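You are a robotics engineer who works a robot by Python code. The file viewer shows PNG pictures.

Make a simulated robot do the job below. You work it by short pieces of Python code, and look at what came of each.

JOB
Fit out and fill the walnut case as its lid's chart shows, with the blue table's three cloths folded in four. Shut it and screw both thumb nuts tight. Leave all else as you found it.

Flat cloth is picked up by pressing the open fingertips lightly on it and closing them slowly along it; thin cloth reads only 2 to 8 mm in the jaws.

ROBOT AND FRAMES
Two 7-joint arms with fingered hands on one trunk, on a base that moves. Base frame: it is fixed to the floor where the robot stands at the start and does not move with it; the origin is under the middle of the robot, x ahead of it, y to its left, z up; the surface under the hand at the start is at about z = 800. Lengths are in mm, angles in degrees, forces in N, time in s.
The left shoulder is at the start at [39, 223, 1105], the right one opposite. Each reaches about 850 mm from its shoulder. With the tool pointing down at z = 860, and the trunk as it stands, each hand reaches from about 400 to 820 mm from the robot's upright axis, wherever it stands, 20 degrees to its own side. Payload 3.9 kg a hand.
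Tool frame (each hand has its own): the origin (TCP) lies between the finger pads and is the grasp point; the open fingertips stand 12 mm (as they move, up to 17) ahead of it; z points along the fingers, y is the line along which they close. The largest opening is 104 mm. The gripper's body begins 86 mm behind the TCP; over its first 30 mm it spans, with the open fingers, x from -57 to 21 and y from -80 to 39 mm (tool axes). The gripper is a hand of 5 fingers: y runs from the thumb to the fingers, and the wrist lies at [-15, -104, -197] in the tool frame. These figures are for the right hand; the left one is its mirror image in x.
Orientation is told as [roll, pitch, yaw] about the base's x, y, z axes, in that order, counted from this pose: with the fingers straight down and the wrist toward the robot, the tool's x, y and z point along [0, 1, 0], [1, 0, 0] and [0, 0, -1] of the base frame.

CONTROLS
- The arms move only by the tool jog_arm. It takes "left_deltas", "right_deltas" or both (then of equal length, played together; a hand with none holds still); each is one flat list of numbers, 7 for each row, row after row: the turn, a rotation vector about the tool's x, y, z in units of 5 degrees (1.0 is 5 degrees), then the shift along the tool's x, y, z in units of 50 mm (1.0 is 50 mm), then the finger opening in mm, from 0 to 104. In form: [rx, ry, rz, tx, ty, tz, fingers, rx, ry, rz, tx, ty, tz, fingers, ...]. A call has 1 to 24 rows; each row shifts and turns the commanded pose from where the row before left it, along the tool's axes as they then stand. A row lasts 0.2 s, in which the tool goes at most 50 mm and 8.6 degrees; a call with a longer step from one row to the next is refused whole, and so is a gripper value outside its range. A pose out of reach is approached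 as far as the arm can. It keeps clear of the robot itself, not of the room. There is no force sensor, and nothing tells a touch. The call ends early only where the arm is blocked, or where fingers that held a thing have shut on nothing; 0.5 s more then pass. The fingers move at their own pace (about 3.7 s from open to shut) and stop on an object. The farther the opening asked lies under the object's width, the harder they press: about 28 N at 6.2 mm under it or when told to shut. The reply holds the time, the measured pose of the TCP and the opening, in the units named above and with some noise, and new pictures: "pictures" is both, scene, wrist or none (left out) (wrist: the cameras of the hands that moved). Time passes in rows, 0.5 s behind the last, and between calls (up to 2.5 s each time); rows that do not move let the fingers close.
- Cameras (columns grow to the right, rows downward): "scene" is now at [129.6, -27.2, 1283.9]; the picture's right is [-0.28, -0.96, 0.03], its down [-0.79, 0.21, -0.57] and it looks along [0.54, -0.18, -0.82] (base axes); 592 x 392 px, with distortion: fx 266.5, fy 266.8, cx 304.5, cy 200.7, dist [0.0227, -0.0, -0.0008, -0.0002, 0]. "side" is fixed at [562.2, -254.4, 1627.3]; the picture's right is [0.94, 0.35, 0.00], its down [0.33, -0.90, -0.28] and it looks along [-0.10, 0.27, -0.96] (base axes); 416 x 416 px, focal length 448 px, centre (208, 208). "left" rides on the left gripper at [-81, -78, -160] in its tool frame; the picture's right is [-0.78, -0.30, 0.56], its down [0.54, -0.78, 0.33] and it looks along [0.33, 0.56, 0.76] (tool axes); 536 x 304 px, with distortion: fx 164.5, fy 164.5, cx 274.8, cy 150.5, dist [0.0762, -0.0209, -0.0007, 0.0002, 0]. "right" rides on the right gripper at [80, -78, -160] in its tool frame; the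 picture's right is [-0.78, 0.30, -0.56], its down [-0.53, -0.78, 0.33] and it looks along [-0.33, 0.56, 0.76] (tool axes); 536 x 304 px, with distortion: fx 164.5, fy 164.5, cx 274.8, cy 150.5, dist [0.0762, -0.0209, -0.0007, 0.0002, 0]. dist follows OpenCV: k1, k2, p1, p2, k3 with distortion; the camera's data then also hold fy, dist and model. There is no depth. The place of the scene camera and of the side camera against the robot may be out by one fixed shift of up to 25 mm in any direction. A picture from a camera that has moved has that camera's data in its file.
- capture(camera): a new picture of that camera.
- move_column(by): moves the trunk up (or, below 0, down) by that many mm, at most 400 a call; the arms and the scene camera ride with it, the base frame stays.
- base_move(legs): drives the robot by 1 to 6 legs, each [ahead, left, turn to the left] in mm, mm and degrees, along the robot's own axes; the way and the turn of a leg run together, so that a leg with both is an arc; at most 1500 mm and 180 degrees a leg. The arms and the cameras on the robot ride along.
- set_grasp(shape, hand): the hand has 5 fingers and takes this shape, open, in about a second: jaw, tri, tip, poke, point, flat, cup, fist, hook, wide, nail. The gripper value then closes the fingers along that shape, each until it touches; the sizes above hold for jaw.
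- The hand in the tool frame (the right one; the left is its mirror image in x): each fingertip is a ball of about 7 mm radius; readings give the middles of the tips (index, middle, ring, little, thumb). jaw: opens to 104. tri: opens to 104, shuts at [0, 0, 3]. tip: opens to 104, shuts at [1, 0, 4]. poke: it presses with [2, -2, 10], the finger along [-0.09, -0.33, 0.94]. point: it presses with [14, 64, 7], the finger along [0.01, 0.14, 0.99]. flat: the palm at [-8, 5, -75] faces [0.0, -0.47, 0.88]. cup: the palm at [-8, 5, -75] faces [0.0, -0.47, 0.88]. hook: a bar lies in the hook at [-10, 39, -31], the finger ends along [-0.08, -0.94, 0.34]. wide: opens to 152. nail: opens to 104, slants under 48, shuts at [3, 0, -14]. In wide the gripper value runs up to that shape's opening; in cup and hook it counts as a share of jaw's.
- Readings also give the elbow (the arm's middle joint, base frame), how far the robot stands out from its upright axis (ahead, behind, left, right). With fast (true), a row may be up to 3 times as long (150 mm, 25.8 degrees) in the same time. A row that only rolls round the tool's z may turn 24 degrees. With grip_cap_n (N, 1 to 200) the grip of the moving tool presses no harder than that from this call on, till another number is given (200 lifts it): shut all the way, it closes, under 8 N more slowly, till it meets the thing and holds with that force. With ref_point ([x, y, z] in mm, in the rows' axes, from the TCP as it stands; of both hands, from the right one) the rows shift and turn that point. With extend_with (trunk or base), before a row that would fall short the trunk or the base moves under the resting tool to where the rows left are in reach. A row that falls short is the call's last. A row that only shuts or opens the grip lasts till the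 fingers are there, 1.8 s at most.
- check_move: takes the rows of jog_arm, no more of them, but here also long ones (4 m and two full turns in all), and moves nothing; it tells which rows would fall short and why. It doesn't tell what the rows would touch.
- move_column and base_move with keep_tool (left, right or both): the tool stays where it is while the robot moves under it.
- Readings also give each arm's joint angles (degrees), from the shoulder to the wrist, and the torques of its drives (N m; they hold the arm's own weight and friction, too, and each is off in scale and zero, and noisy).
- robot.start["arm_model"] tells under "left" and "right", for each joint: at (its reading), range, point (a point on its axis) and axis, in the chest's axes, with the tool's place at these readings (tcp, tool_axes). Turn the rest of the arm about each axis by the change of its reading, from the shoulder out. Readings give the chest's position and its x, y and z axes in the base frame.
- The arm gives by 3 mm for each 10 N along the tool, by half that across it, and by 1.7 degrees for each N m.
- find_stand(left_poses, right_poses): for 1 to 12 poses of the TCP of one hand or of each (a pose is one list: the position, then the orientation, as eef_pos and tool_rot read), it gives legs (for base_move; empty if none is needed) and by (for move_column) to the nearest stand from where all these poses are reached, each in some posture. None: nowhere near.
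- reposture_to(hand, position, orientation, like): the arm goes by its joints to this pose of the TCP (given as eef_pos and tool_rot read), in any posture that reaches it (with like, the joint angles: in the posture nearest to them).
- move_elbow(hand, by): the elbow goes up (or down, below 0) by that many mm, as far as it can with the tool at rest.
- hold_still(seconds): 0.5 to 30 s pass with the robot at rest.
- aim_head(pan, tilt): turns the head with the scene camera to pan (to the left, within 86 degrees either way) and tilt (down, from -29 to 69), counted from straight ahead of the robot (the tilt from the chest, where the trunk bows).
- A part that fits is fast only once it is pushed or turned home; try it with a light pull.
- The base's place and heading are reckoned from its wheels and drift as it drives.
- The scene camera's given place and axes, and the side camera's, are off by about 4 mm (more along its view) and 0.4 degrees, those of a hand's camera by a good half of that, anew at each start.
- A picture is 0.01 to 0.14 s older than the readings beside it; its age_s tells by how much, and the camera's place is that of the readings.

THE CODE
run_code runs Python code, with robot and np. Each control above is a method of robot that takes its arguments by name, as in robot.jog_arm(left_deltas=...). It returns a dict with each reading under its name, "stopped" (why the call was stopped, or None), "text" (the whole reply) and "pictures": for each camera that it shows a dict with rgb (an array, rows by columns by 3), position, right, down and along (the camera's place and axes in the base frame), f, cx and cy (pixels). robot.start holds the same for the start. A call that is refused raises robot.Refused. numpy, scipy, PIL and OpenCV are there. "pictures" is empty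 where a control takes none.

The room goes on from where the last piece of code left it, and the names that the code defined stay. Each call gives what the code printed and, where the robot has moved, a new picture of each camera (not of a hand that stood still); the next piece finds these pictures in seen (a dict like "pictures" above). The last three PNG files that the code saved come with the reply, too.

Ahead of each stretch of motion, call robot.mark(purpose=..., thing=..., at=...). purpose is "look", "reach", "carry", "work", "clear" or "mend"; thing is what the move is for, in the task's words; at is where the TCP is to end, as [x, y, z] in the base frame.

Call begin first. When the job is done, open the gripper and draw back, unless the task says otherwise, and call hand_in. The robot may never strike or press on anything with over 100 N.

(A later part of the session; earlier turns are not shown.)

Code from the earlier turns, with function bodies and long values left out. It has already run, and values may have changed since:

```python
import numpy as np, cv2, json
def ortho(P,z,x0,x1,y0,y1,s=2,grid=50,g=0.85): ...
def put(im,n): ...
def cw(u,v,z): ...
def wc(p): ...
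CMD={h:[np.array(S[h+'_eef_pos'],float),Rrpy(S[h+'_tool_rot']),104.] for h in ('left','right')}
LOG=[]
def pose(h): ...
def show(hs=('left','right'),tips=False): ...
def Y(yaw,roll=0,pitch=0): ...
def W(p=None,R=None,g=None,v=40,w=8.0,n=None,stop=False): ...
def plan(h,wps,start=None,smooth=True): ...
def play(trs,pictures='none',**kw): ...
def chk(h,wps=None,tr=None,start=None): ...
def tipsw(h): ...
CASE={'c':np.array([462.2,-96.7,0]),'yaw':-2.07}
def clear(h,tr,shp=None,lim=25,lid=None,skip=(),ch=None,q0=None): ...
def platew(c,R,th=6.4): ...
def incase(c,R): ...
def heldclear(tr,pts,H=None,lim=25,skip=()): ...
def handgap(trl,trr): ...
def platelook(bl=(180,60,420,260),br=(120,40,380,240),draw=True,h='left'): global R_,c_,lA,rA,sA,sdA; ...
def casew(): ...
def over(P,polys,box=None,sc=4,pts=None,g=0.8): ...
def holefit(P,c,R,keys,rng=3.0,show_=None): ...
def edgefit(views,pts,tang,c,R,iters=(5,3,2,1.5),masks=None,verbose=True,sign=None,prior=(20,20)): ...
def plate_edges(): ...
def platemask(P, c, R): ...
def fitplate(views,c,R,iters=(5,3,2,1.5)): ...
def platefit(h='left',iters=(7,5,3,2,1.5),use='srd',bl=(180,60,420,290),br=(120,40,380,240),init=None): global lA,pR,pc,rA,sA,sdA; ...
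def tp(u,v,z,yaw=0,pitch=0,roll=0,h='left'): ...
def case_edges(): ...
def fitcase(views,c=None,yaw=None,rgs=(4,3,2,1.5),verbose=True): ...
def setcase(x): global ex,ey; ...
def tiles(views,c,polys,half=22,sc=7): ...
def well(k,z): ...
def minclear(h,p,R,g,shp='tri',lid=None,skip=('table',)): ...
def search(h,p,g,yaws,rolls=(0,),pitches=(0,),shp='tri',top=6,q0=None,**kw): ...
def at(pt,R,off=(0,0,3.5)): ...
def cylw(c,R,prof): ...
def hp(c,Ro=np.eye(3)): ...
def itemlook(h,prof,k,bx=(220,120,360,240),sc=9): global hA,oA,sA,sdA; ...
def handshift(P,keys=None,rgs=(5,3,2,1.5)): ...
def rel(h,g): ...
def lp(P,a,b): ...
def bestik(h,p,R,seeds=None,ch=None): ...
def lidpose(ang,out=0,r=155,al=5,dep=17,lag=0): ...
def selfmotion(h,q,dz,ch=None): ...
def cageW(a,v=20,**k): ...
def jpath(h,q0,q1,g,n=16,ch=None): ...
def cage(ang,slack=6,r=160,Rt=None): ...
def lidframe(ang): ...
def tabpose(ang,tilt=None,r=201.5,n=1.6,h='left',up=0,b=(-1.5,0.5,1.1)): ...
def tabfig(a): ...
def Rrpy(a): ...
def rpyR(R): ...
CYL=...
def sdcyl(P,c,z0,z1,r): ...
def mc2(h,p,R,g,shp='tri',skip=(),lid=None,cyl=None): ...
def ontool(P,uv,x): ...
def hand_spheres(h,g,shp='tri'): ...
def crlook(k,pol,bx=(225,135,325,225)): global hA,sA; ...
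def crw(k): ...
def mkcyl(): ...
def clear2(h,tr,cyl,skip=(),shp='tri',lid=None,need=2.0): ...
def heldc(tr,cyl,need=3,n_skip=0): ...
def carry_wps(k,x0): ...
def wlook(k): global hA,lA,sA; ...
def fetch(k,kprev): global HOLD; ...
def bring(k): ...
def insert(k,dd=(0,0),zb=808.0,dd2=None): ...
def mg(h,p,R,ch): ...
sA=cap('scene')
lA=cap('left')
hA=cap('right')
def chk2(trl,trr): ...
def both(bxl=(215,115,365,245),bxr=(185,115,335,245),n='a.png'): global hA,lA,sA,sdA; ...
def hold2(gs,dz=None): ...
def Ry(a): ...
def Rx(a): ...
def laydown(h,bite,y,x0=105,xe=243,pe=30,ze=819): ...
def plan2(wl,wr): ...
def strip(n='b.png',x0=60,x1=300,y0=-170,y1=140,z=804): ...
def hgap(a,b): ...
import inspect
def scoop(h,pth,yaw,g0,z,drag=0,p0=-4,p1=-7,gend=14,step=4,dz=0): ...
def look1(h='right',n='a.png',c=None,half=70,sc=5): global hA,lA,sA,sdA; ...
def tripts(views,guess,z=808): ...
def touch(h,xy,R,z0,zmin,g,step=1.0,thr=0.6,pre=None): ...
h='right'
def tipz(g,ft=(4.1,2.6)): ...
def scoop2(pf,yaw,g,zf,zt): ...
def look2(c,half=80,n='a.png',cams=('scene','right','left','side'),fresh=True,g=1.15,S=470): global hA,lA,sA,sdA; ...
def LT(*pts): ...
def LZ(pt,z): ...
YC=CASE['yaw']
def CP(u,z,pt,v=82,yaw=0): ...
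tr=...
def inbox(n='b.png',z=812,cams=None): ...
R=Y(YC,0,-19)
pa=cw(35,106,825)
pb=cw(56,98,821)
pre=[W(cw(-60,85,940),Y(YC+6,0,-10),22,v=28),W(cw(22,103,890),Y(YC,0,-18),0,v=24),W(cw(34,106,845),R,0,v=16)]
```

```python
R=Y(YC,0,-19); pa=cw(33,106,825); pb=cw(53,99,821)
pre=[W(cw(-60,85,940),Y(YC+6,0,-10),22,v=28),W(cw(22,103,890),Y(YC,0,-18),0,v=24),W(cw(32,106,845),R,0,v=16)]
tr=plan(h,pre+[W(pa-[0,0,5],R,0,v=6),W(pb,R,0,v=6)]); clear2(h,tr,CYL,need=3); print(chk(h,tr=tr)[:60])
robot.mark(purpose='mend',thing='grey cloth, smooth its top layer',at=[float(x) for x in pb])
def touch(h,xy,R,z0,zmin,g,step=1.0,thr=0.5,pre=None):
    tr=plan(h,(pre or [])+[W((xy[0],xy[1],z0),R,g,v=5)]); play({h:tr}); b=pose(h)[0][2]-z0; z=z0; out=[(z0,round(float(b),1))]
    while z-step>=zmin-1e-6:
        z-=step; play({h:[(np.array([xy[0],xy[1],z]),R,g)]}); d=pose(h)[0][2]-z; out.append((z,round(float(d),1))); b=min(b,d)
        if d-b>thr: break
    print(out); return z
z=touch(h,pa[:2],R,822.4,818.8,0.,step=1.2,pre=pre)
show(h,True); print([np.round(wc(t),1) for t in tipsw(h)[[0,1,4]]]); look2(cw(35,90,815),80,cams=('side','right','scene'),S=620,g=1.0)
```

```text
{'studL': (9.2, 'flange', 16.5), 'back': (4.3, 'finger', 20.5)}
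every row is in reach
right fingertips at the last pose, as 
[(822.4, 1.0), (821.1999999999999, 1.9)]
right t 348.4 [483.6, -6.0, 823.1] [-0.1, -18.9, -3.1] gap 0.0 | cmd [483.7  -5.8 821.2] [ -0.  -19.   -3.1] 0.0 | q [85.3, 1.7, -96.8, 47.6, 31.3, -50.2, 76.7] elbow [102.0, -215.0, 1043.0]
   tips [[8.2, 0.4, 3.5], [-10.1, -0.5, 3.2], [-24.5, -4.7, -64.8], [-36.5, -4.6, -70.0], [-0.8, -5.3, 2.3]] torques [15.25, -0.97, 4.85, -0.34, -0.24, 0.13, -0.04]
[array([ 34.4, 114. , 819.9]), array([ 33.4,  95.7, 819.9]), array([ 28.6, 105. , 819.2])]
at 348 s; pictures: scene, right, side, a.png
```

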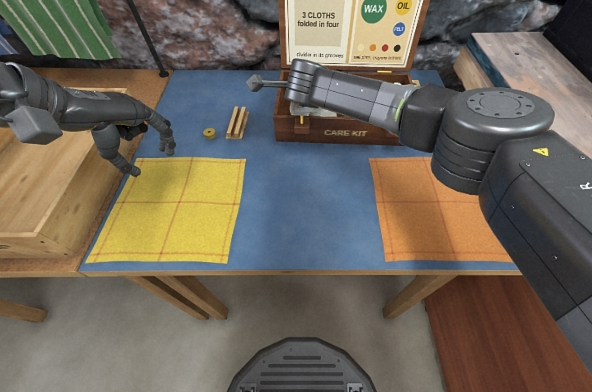

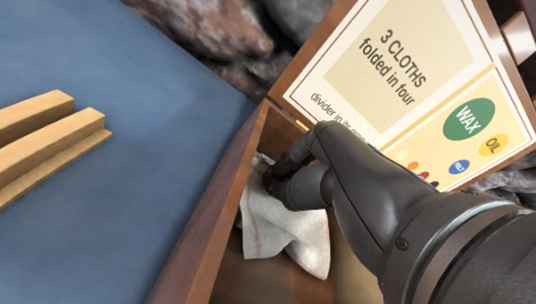

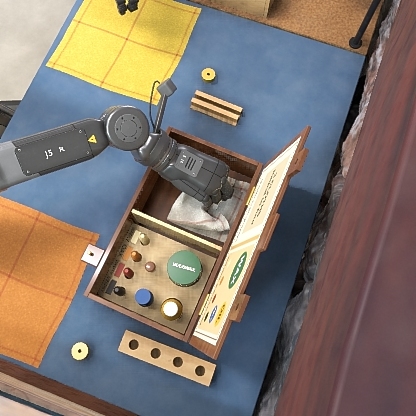

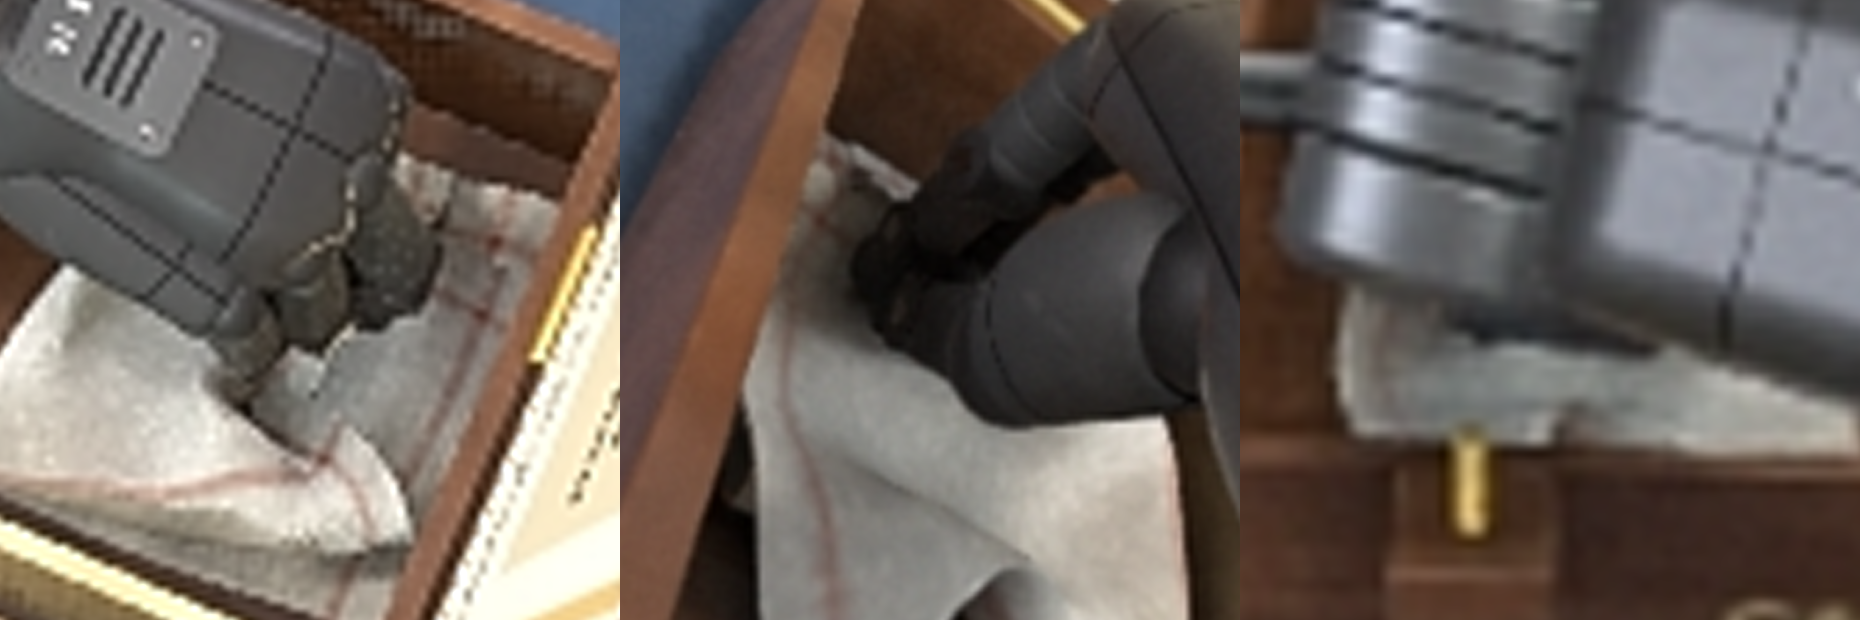

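```python
tr=plan(h,[W(cw(34,105.5,822.4),R,0,v=2),W(cw(53,99,822.5),R,0,v=4,stop=True),W(cw(52,99,835),R,0,v=8),W(cw(25,95,895),Y(YC,0,-14),10,v=24),W(cw(-70,110,945),Y(8,0,-6),32,v=30),W((270,70,935),Y(14),46,v=30)])
clear2(h,tr,CYL,need=3); handgap([CMD['left']],tr)
play({h:tr}); show(h); look2(cw(10,80,815),100,cams=('side','right','scene'),S=620,g=1.0); inbox()
```

```text
{'studL': (9.7, 'flange', 0.0), 'back': (4.3, 'finger', 7.5)}
hands (89, 'cam', 'cam', 22)
right t 353.3 [270.0, 69.9, 935.1] [-0.1, -0.1, 14.0] gap 42.8 | cmd [270.  70. 935.] [ 0.  0. 14.] 46.0 | q [99.2, 11.0, -89.1, 92.3, 58.6, -77.6, 70.7] elbow [104.0, -267.0, 1125.0]
at 353 s; pictures: scene, right, side, a.png, b.png
```

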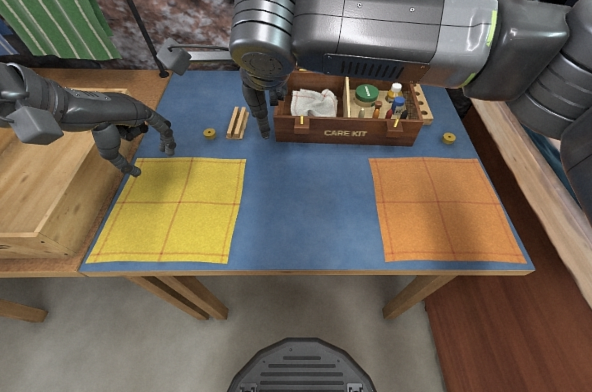

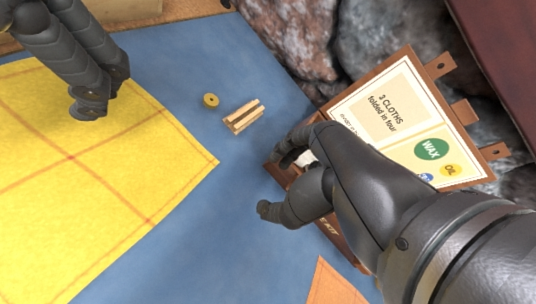

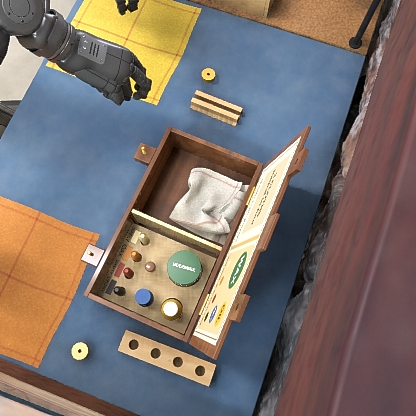

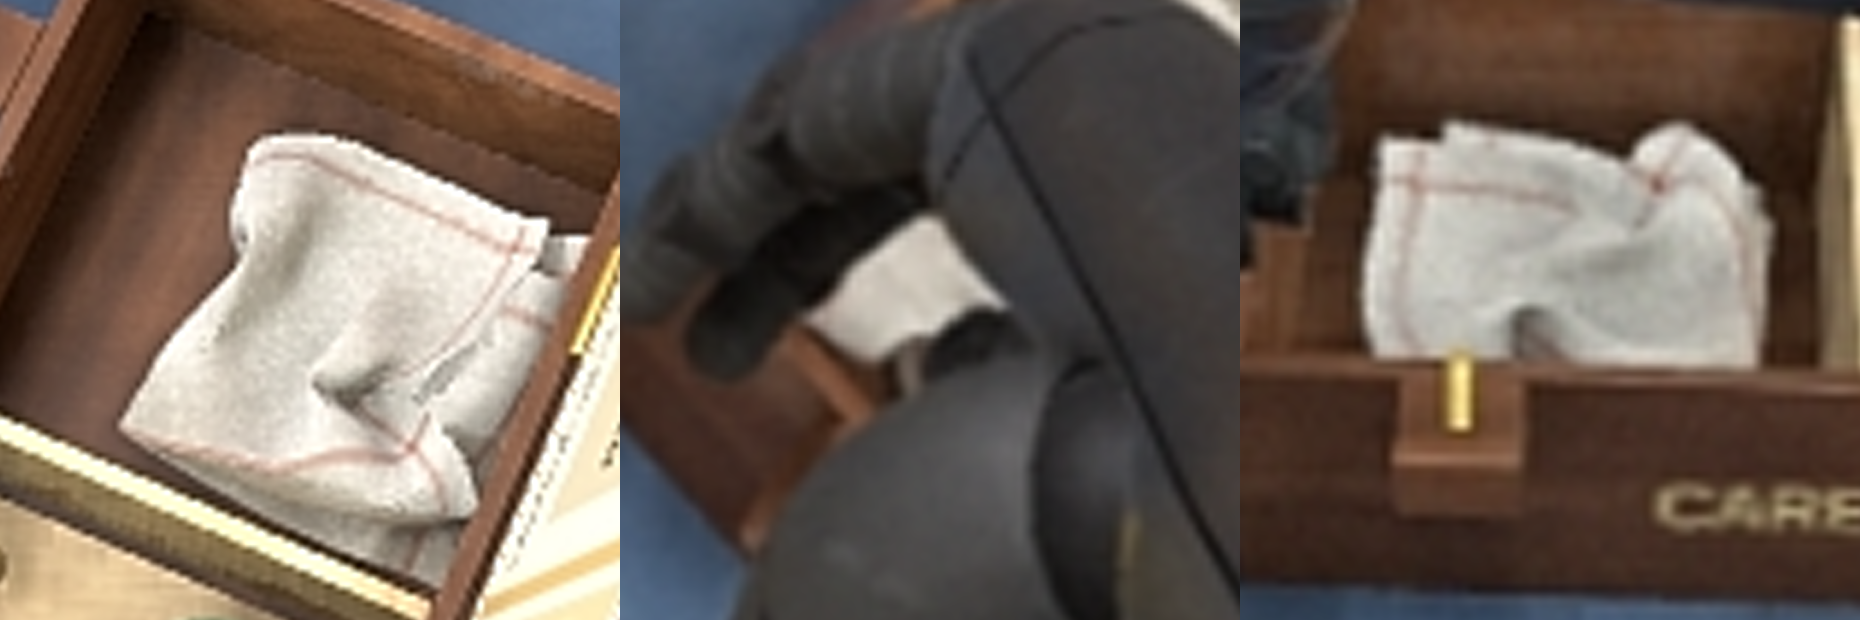

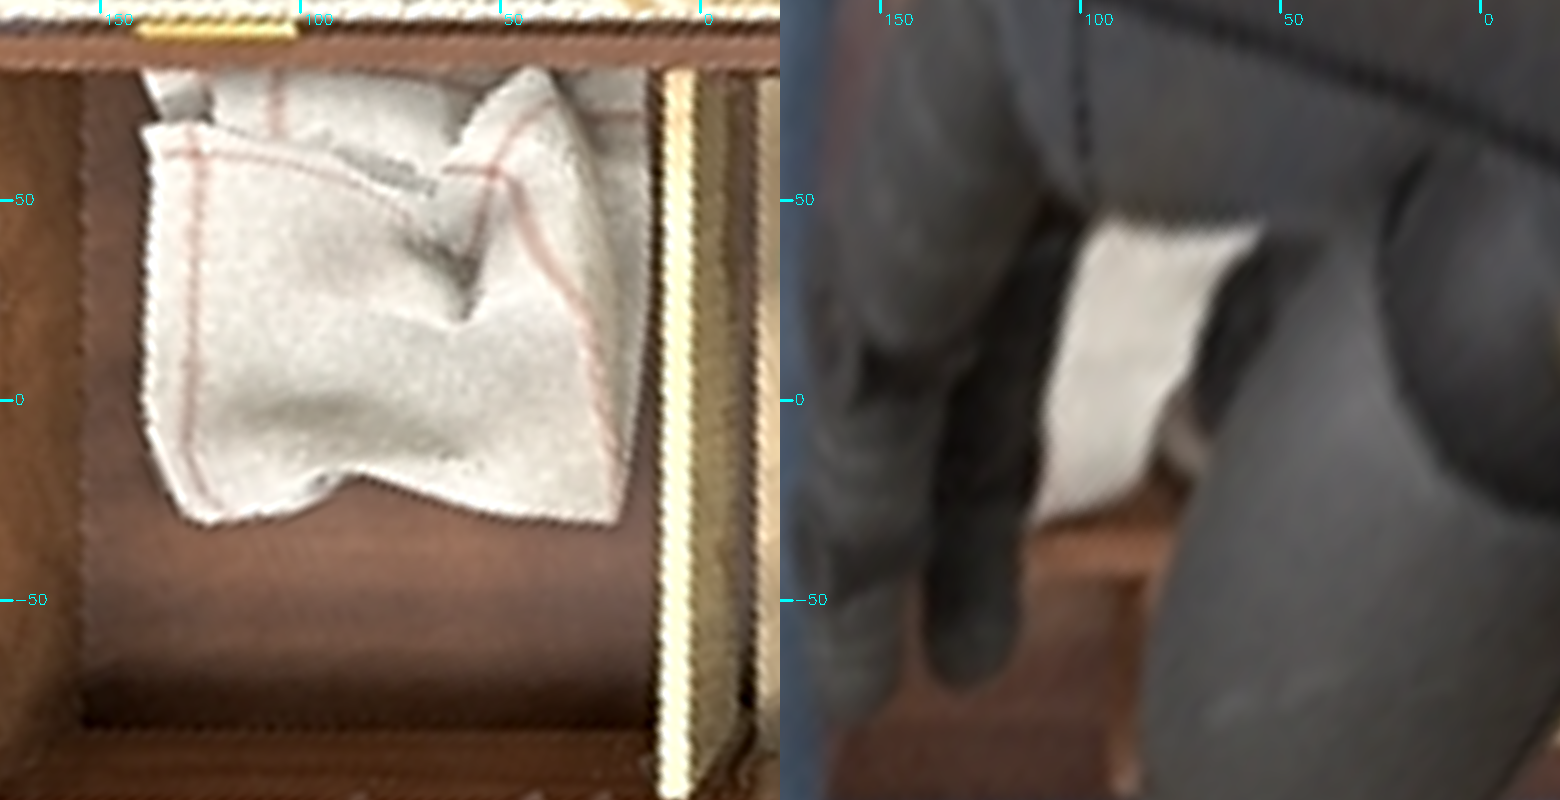

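```python
put(np.hstack([ortho(sA,801,20,340,100,440,s=2.6,g=1.0),ortho(lA,801,20,340,100,440,s=2.6,g=1.1)]),'a.png')
for y in (359,352,345):
    for yaw,roll in ((-12,0),(-12,-8),(-12,8),(0,0),(-25,0)):
        R=Y(yaw,roll,-2); p=np.array([178,y,811.]); print(y,yaw,roll,mg('left',p,R,None),mc2('left',p,R,46,cyl={})[:1])
for yaw in (12,25): print('R',yaw,mg('right',(176,149,811.),Y(yaw,0,-2),None), hgap((np.array([178,352,811.]),Y(-12,0,-2),46),(np.array([176,149,811.]),Y(yaw,0,-2),46)))
print(chk('left',[W((178,352,850),Y(-12,0,-2),46),W((178,352,811),Y(-12,0,-2),46)])[:80]); clear('left',plan('left',[W((178,352,850),Y(-12,0,-2),46),W((178,352,811),Y(-12,0,-2),46)]),skip=('table',))
print(chk('right',[W((176,149,850),Y(12,0,-2),46),W((176,149,811),Y(12,0,-2),46)])[:80])
```

```text
359 -12 0 24 [(-9.4, 'crate', 'palm')]
359 -12 -8 29 [(-18.8, 'crate', 'palm')]
359 -12 8 21 [(-1.1, 'crate', 'curled')]
359 0 0 21 [(-12.5, 'crate', 'curled')]
359 -25 0 29 [(-5.6, 'crate', 'palm')]
352 -12 0 24 [(-3.6, 'crate', 'palm')]
352 -12 -8 28 [(-16.7, 'crate', 'palm')]
352 -12 8 20 [(5.9, 'crate', 'curled')]
352 0 0 20 [(-6.0, 'crate', 'curled')]
352 -25 0 28 [(0.7, 'crate', 'palm')]
345 -12 0 23 [(2.9, 'crate', 'palm')]
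345 -12 -8 27 [(-9.8, 'crate', 'palm')]
345 -12 8 19 [(12.9, 'crate', 'curled')]
345 0 0 20 [(0.4, 'crate', 'palm')]
345 -25 0 27 [(6.2, 'crate', 'palm')]
R 12 21 (24, 'cam', 'cam')
R 25 25 (51, 'cam', 'cam')
every row is in reach
left fingertips at the last pose, as now bent (base frame)
ik err 0.0 margin 21 end q [ 62.  85. -74. 120.  55. -42.  37.] {'crate': (-3.6, 'palm', 5)}
every row is in reach
right fingertips at the last pose, as now bent (base frame
at 353 s; pictures: scene, side, a.png
```

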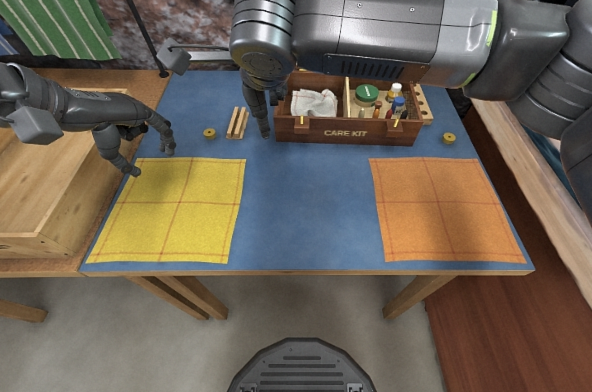

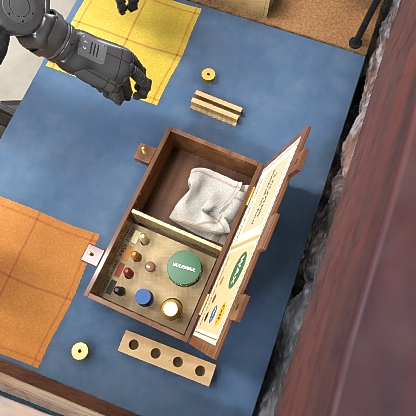

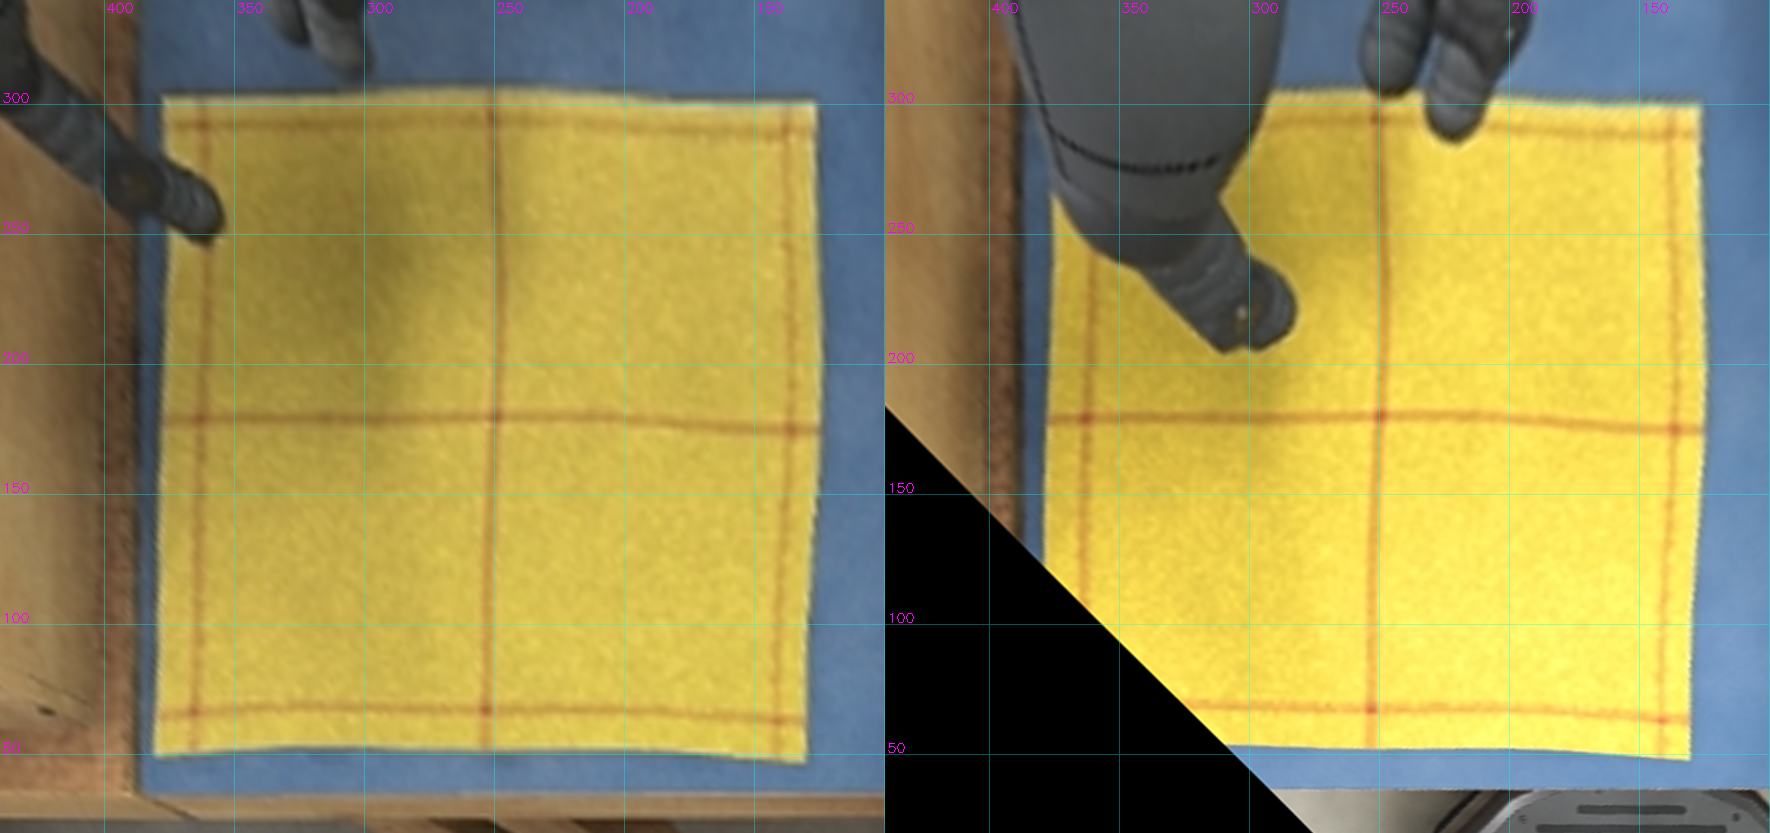

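```python
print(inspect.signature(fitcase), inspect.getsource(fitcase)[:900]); print(CASE)
gl=np.array([178.7,341,810.8]); gr=np.array([175.8,147,810.6]); Rl=Y(-15,0,-2); Rr=Y(15,0,-2)
trl=plan('left',[W(gl+[0,-12,70],Y(-20,0,-1),46,v=14),W(gl+[0,0,25],Rl,46,v=14),W(gl+[0,0,3],Rl,46,v=7),W(gl,Rl,46,v=2)])
trr=plan('right',[W(gr+[25,-25,80],Y(15,0,-1),46,v=17),W(gr+[0,0,25],Rr,46,v=16),W(gr+[0,0,3],Rr,46,v=7),W(gr,Rr,46,v=2)])
print(len(trl),len(trr)); handgap(trl,trr); clear('left',trl,skip=('table',)); clear('right',trr,skip=('table',))
ok=min(hgap(trl[min(i,len(trl)-1)],trr[min(i,len(trr)-1)])[0] for i in range(max(len(trl),len(trr))))>15 and mc2('left',gl,Rl,46,cyl={})[0][0]>5
if ok:
    robot.mark(purpose='reach',thing='yellow cloth, centre stripe',at=[float(x) for x in gr])
    play({'left':trl,'right':trr},grip_cap_n=10); show(tips=True)
    dz=[pose(k)[0][2]-CMD[k][0][2] for k in ('left','right')]; print(dz)
    if all(0.8<d<3.2 for d in dz):
        robot.mark(purpose='work',thing='yellow cloth, gather a ridge',at=[float(x) for x in gr])
        play(hold2([42,38,34,30,26,22,18,14],[0,0,0.1,0.2,0.3,0.4,0.5,0.6])); show(tips=True)
    both()
```

```text
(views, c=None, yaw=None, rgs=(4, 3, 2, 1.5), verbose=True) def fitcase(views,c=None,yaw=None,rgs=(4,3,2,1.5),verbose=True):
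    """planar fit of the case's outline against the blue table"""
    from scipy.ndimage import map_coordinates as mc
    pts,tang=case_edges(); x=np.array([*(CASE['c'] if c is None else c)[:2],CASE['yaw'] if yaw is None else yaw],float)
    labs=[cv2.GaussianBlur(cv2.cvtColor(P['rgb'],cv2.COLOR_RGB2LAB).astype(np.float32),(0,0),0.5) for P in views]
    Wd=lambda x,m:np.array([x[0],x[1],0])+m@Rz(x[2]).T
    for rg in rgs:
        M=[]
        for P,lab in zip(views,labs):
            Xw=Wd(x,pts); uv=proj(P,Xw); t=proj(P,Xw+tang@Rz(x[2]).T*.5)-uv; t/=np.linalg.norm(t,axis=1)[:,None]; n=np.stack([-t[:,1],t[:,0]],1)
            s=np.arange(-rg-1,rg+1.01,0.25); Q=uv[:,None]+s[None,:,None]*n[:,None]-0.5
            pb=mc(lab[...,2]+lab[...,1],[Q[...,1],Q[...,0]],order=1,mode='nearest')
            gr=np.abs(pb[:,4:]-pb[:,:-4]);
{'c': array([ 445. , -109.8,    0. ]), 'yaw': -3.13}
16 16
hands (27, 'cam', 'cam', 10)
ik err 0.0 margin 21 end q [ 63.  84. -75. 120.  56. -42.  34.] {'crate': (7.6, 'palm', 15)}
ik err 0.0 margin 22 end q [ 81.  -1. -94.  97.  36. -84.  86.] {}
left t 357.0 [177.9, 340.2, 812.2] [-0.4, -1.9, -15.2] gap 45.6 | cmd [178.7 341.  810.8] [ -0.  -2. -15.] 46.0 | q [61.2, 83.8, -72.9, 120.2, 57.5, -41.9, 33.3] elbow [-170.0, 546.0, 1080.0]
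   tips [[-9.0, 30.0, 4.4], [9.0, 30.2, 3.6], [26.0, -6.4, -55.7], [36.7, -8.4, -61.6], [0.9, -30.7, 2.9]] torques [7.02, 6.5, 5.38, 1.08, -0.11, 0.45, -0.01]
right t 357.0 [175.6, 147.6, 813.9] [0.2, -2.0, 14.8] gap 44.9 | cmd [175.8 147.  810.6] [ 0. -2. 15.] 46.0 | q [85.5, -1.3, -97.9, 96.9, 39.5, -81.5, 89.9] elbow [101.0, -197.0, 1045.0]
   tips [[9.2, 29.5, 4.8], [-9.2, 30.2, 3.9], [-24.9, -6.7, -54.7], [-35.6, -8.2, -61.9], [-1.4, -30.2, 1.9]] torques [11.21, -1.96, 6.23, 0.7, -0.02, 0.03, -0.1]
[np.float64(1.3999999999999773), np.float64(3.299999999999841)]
at 357 s; pictures: scene, right, left, side, a.png
```

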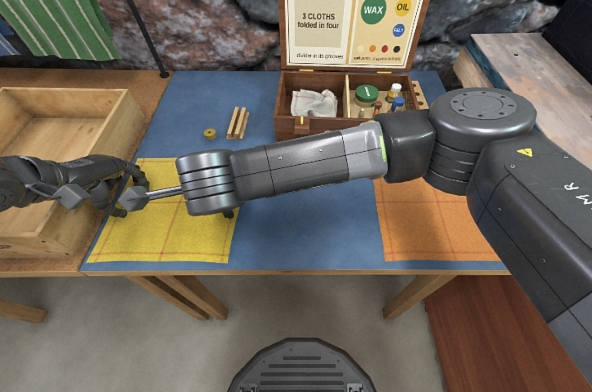

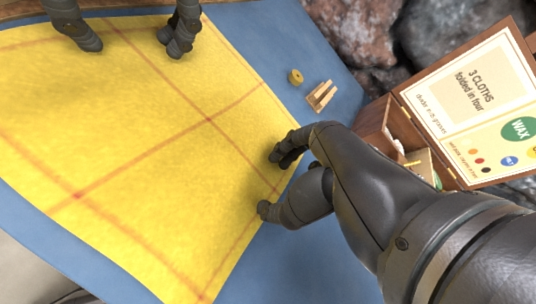

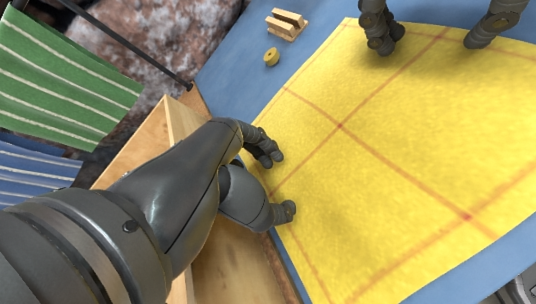

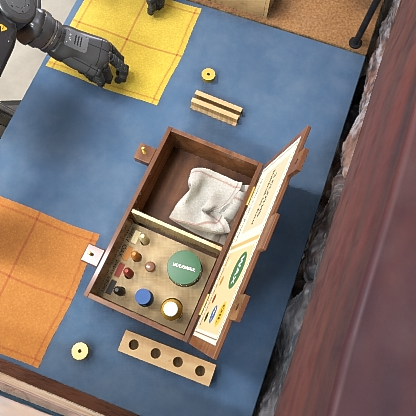

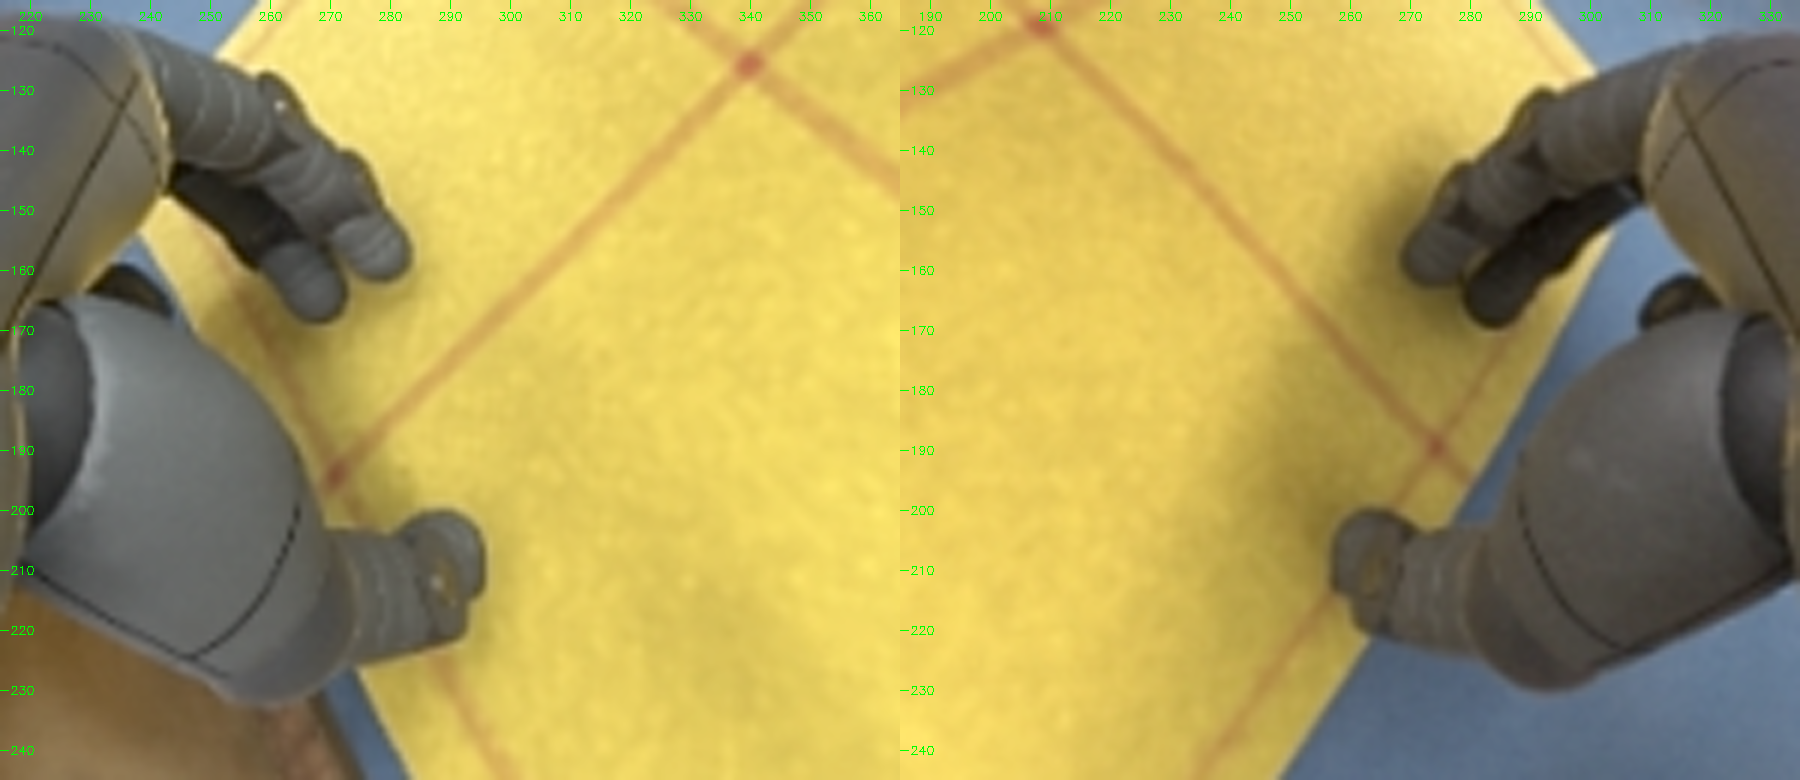

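```python
robot.mark(purpose='work',thing='yellow cloth, gather a ridge',at=[float(x) for x in gr])
gs=[46,42,38,34,30,26,22,18,14]
trs={'left':[(gl+[0,0,-0.3],Rl,float(g)) for g in gs],'right':[(gr+[0,0,1.2],Rr,float(g)) for g in gs]}
play(trs); show(tips=True); both()
```

```text
left t 361.6 [178.4, 340.6, 810.3] [-0.5, -2.0, -15.1] gap 13.1 | cmd [178.7 341.  810.5] [  0.  -2. -15.] 14.0 | q [61.0, 83.9, -73.1, 120.2, 57.1, -41.5, 33.6] elbow [-171.0, 546.0, 1080.0]
   tips [[-8.3, 12.0, 3.0], [8.6, 12.3, 2.7], [24.7, -7.2, -58.1], [36.3, -7.9, -64.4], [-1.7, -7.6, 0.7]] torques [6.99, 6.97, 5.96, 1.87, -0.24, 0.48, 0.07]
right t 361.6 [176.4, 147.3, 813.0] [0.1, -2.0, 14.8] gap 13.0 | cmd [175.8 147.  811.8] [ 0. -2. 15.] 14.0 | q [85.5, -1.2, -97.9, 96.9, 39.5, -81.4, 89.9] elbow [101.0, -198.0, 1045.0]
   tips [[9.7, 14.2, 3.9], [-9.2, 14.5, 3.5], [-24.8, -5.6, -55.9], [-36.3, -7.9, -63.0], [0.0, -13.6, 2.2]] torques [12.93, -1.1, 8.04, 1.66, -0.14, -0.1, -0.13]
at 362 s; pictures: scene, right, left, side, a.png
```

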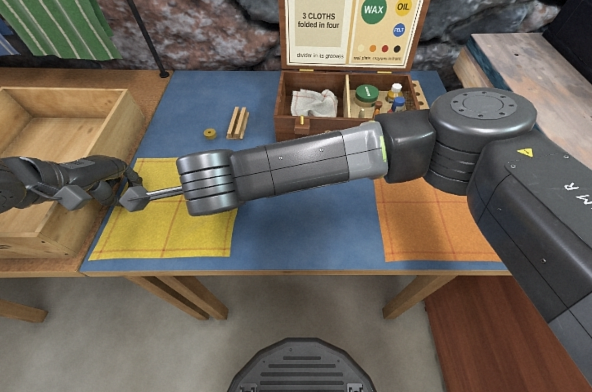

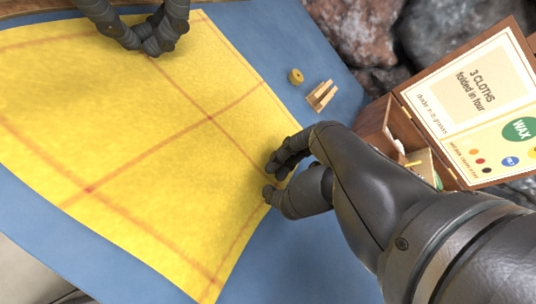

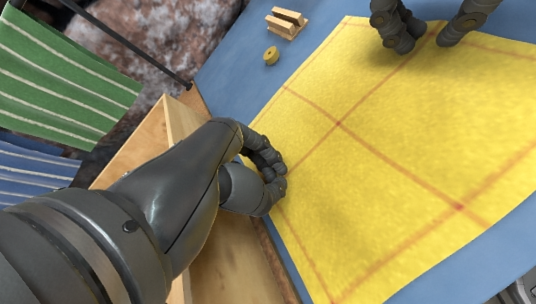

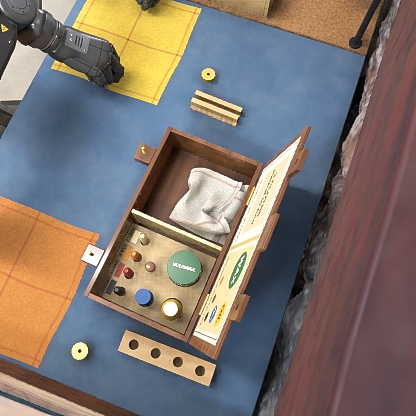

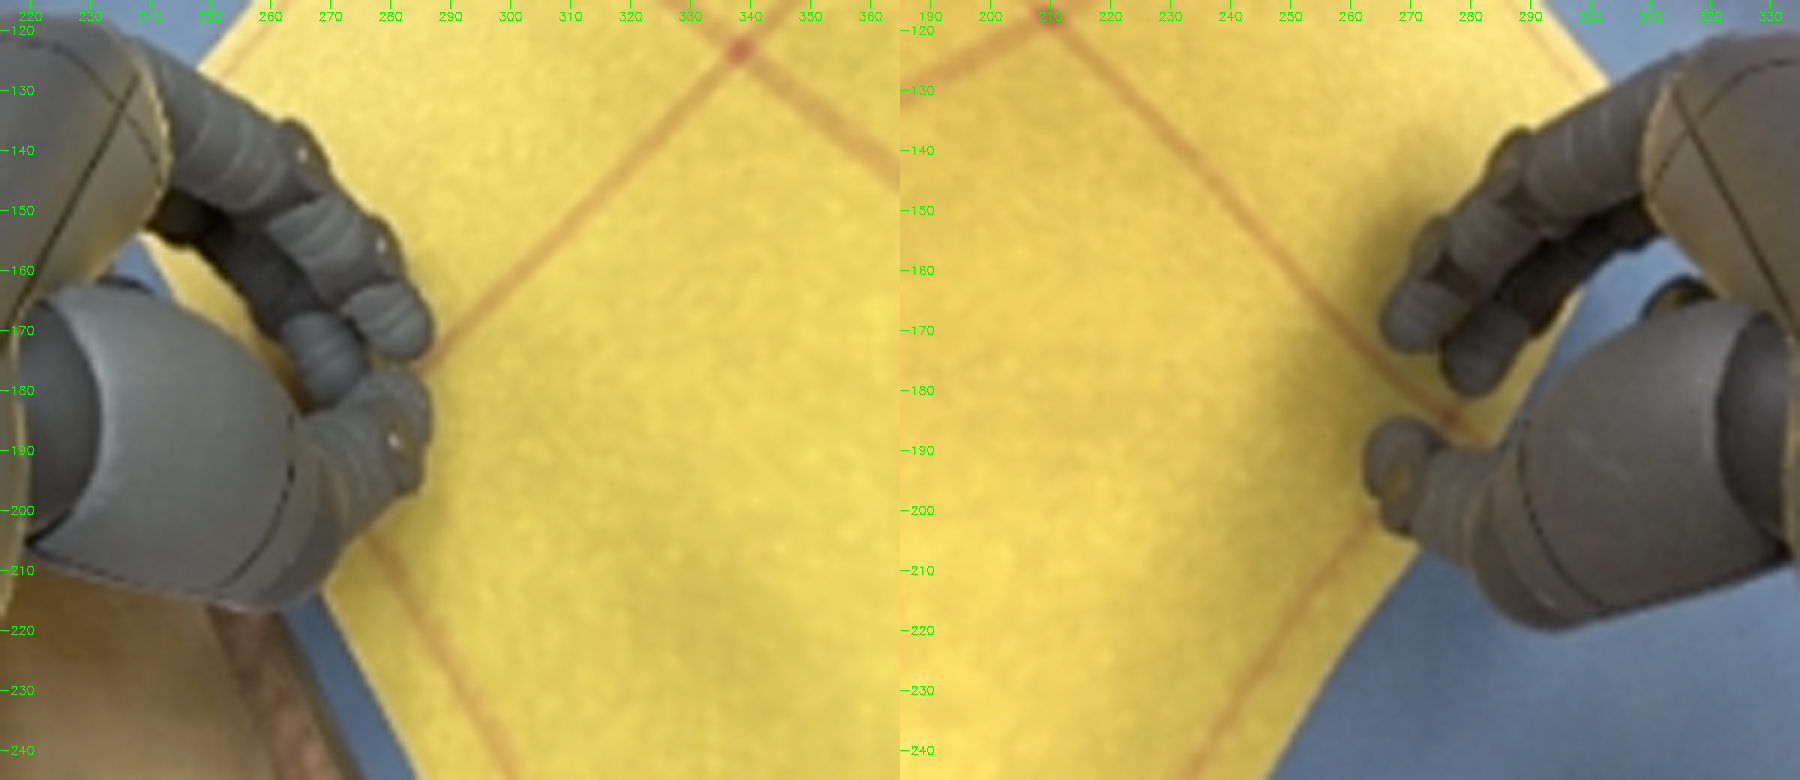

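```python
put(np.hstack([ortho(lA,801,20,340,100,400,s=2.8,g=1.1),ortho(hA,801,20,340,100,400,s=2.8,g=1.1)]),'b.png')
print(tipsw('left')); print(tipsw('right'))
look2((177,147,805),45,cams=('left','right','side','scene'),fresh=False)
# earlier replies of the grey cloth's first fold, for comparison
import re
for t in LOG:
    m=re.search(r'\bt[ =:]+([\d.]+)',t)
for i,t in enumerate(LOG[-95:]):
    if i==0: print(t[:900])
```

```text
[[187.9 329.4 807.8]
 [192.6 345.7 808. ]
 [176.1 367.3 867.9]
 [178.2 378.8 874.1]
 [170.6 340.9 809.4]]
[[187.8 160.3 809.6]
 [192.9 142.1 810. ]
 [175.5 121.3 868.6]
 [175.9 109.5 875.6]
 [163.3 143.9 810.3]]
t: 129.9
left_eef_pos: [427.1, 43.8, 978.7]
left_tool_rot: [-91.3, 12.4, -8.8]
left_finger_gap: 62.1
left_shape: tri
left_fingertips: [[-8.5, 37.9, 4.8], [8.8, 37.9, 4.5], [24.5, -7.1, -54.6], [35.4, -7.8, -62.3], [-0.6, -39.8, 3.8]]
left_joint angles: [51.9, 60.5, -63.4, 123.0, 101.7, -8.1, 64.9]
left_joint torques: [9.65, 5.03, 6.0, 3.12, 0.06, 0.99, -0.05]
left_elbow: [173.0, 499.0, 990.0]
right_eef_pos: [599.3, -83.8, 855.4]
right_tool_rot: [-8.0, 0.0, 84.9]
right_finger_gap: 38.2
right_shape: tri
right_fingertips: [[7.9, 26.4, 4.1], [-8.3, 26.8, 3.8], [-24.8, -7.5, -55.3], [-35.9, -8.3, -61.1], [-1.2, -28.5, 2.3]]
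right_joint angles: [84.4, 29.0, -79.4, 69.6, 102.6, -60.8, -54.0]
right_joint torques: [16.07, 0.18, 8.47, 1.32, 0.57, 0.6, 0.01]
right_elbow: [330.0, -364.9, 1052.0]
right joints allow a turn about the tool's z of: [210.0, -50.0]
trunk travel left (down, up): [-225.0, 16
at 362 s; pictures: b.png, a.png
```

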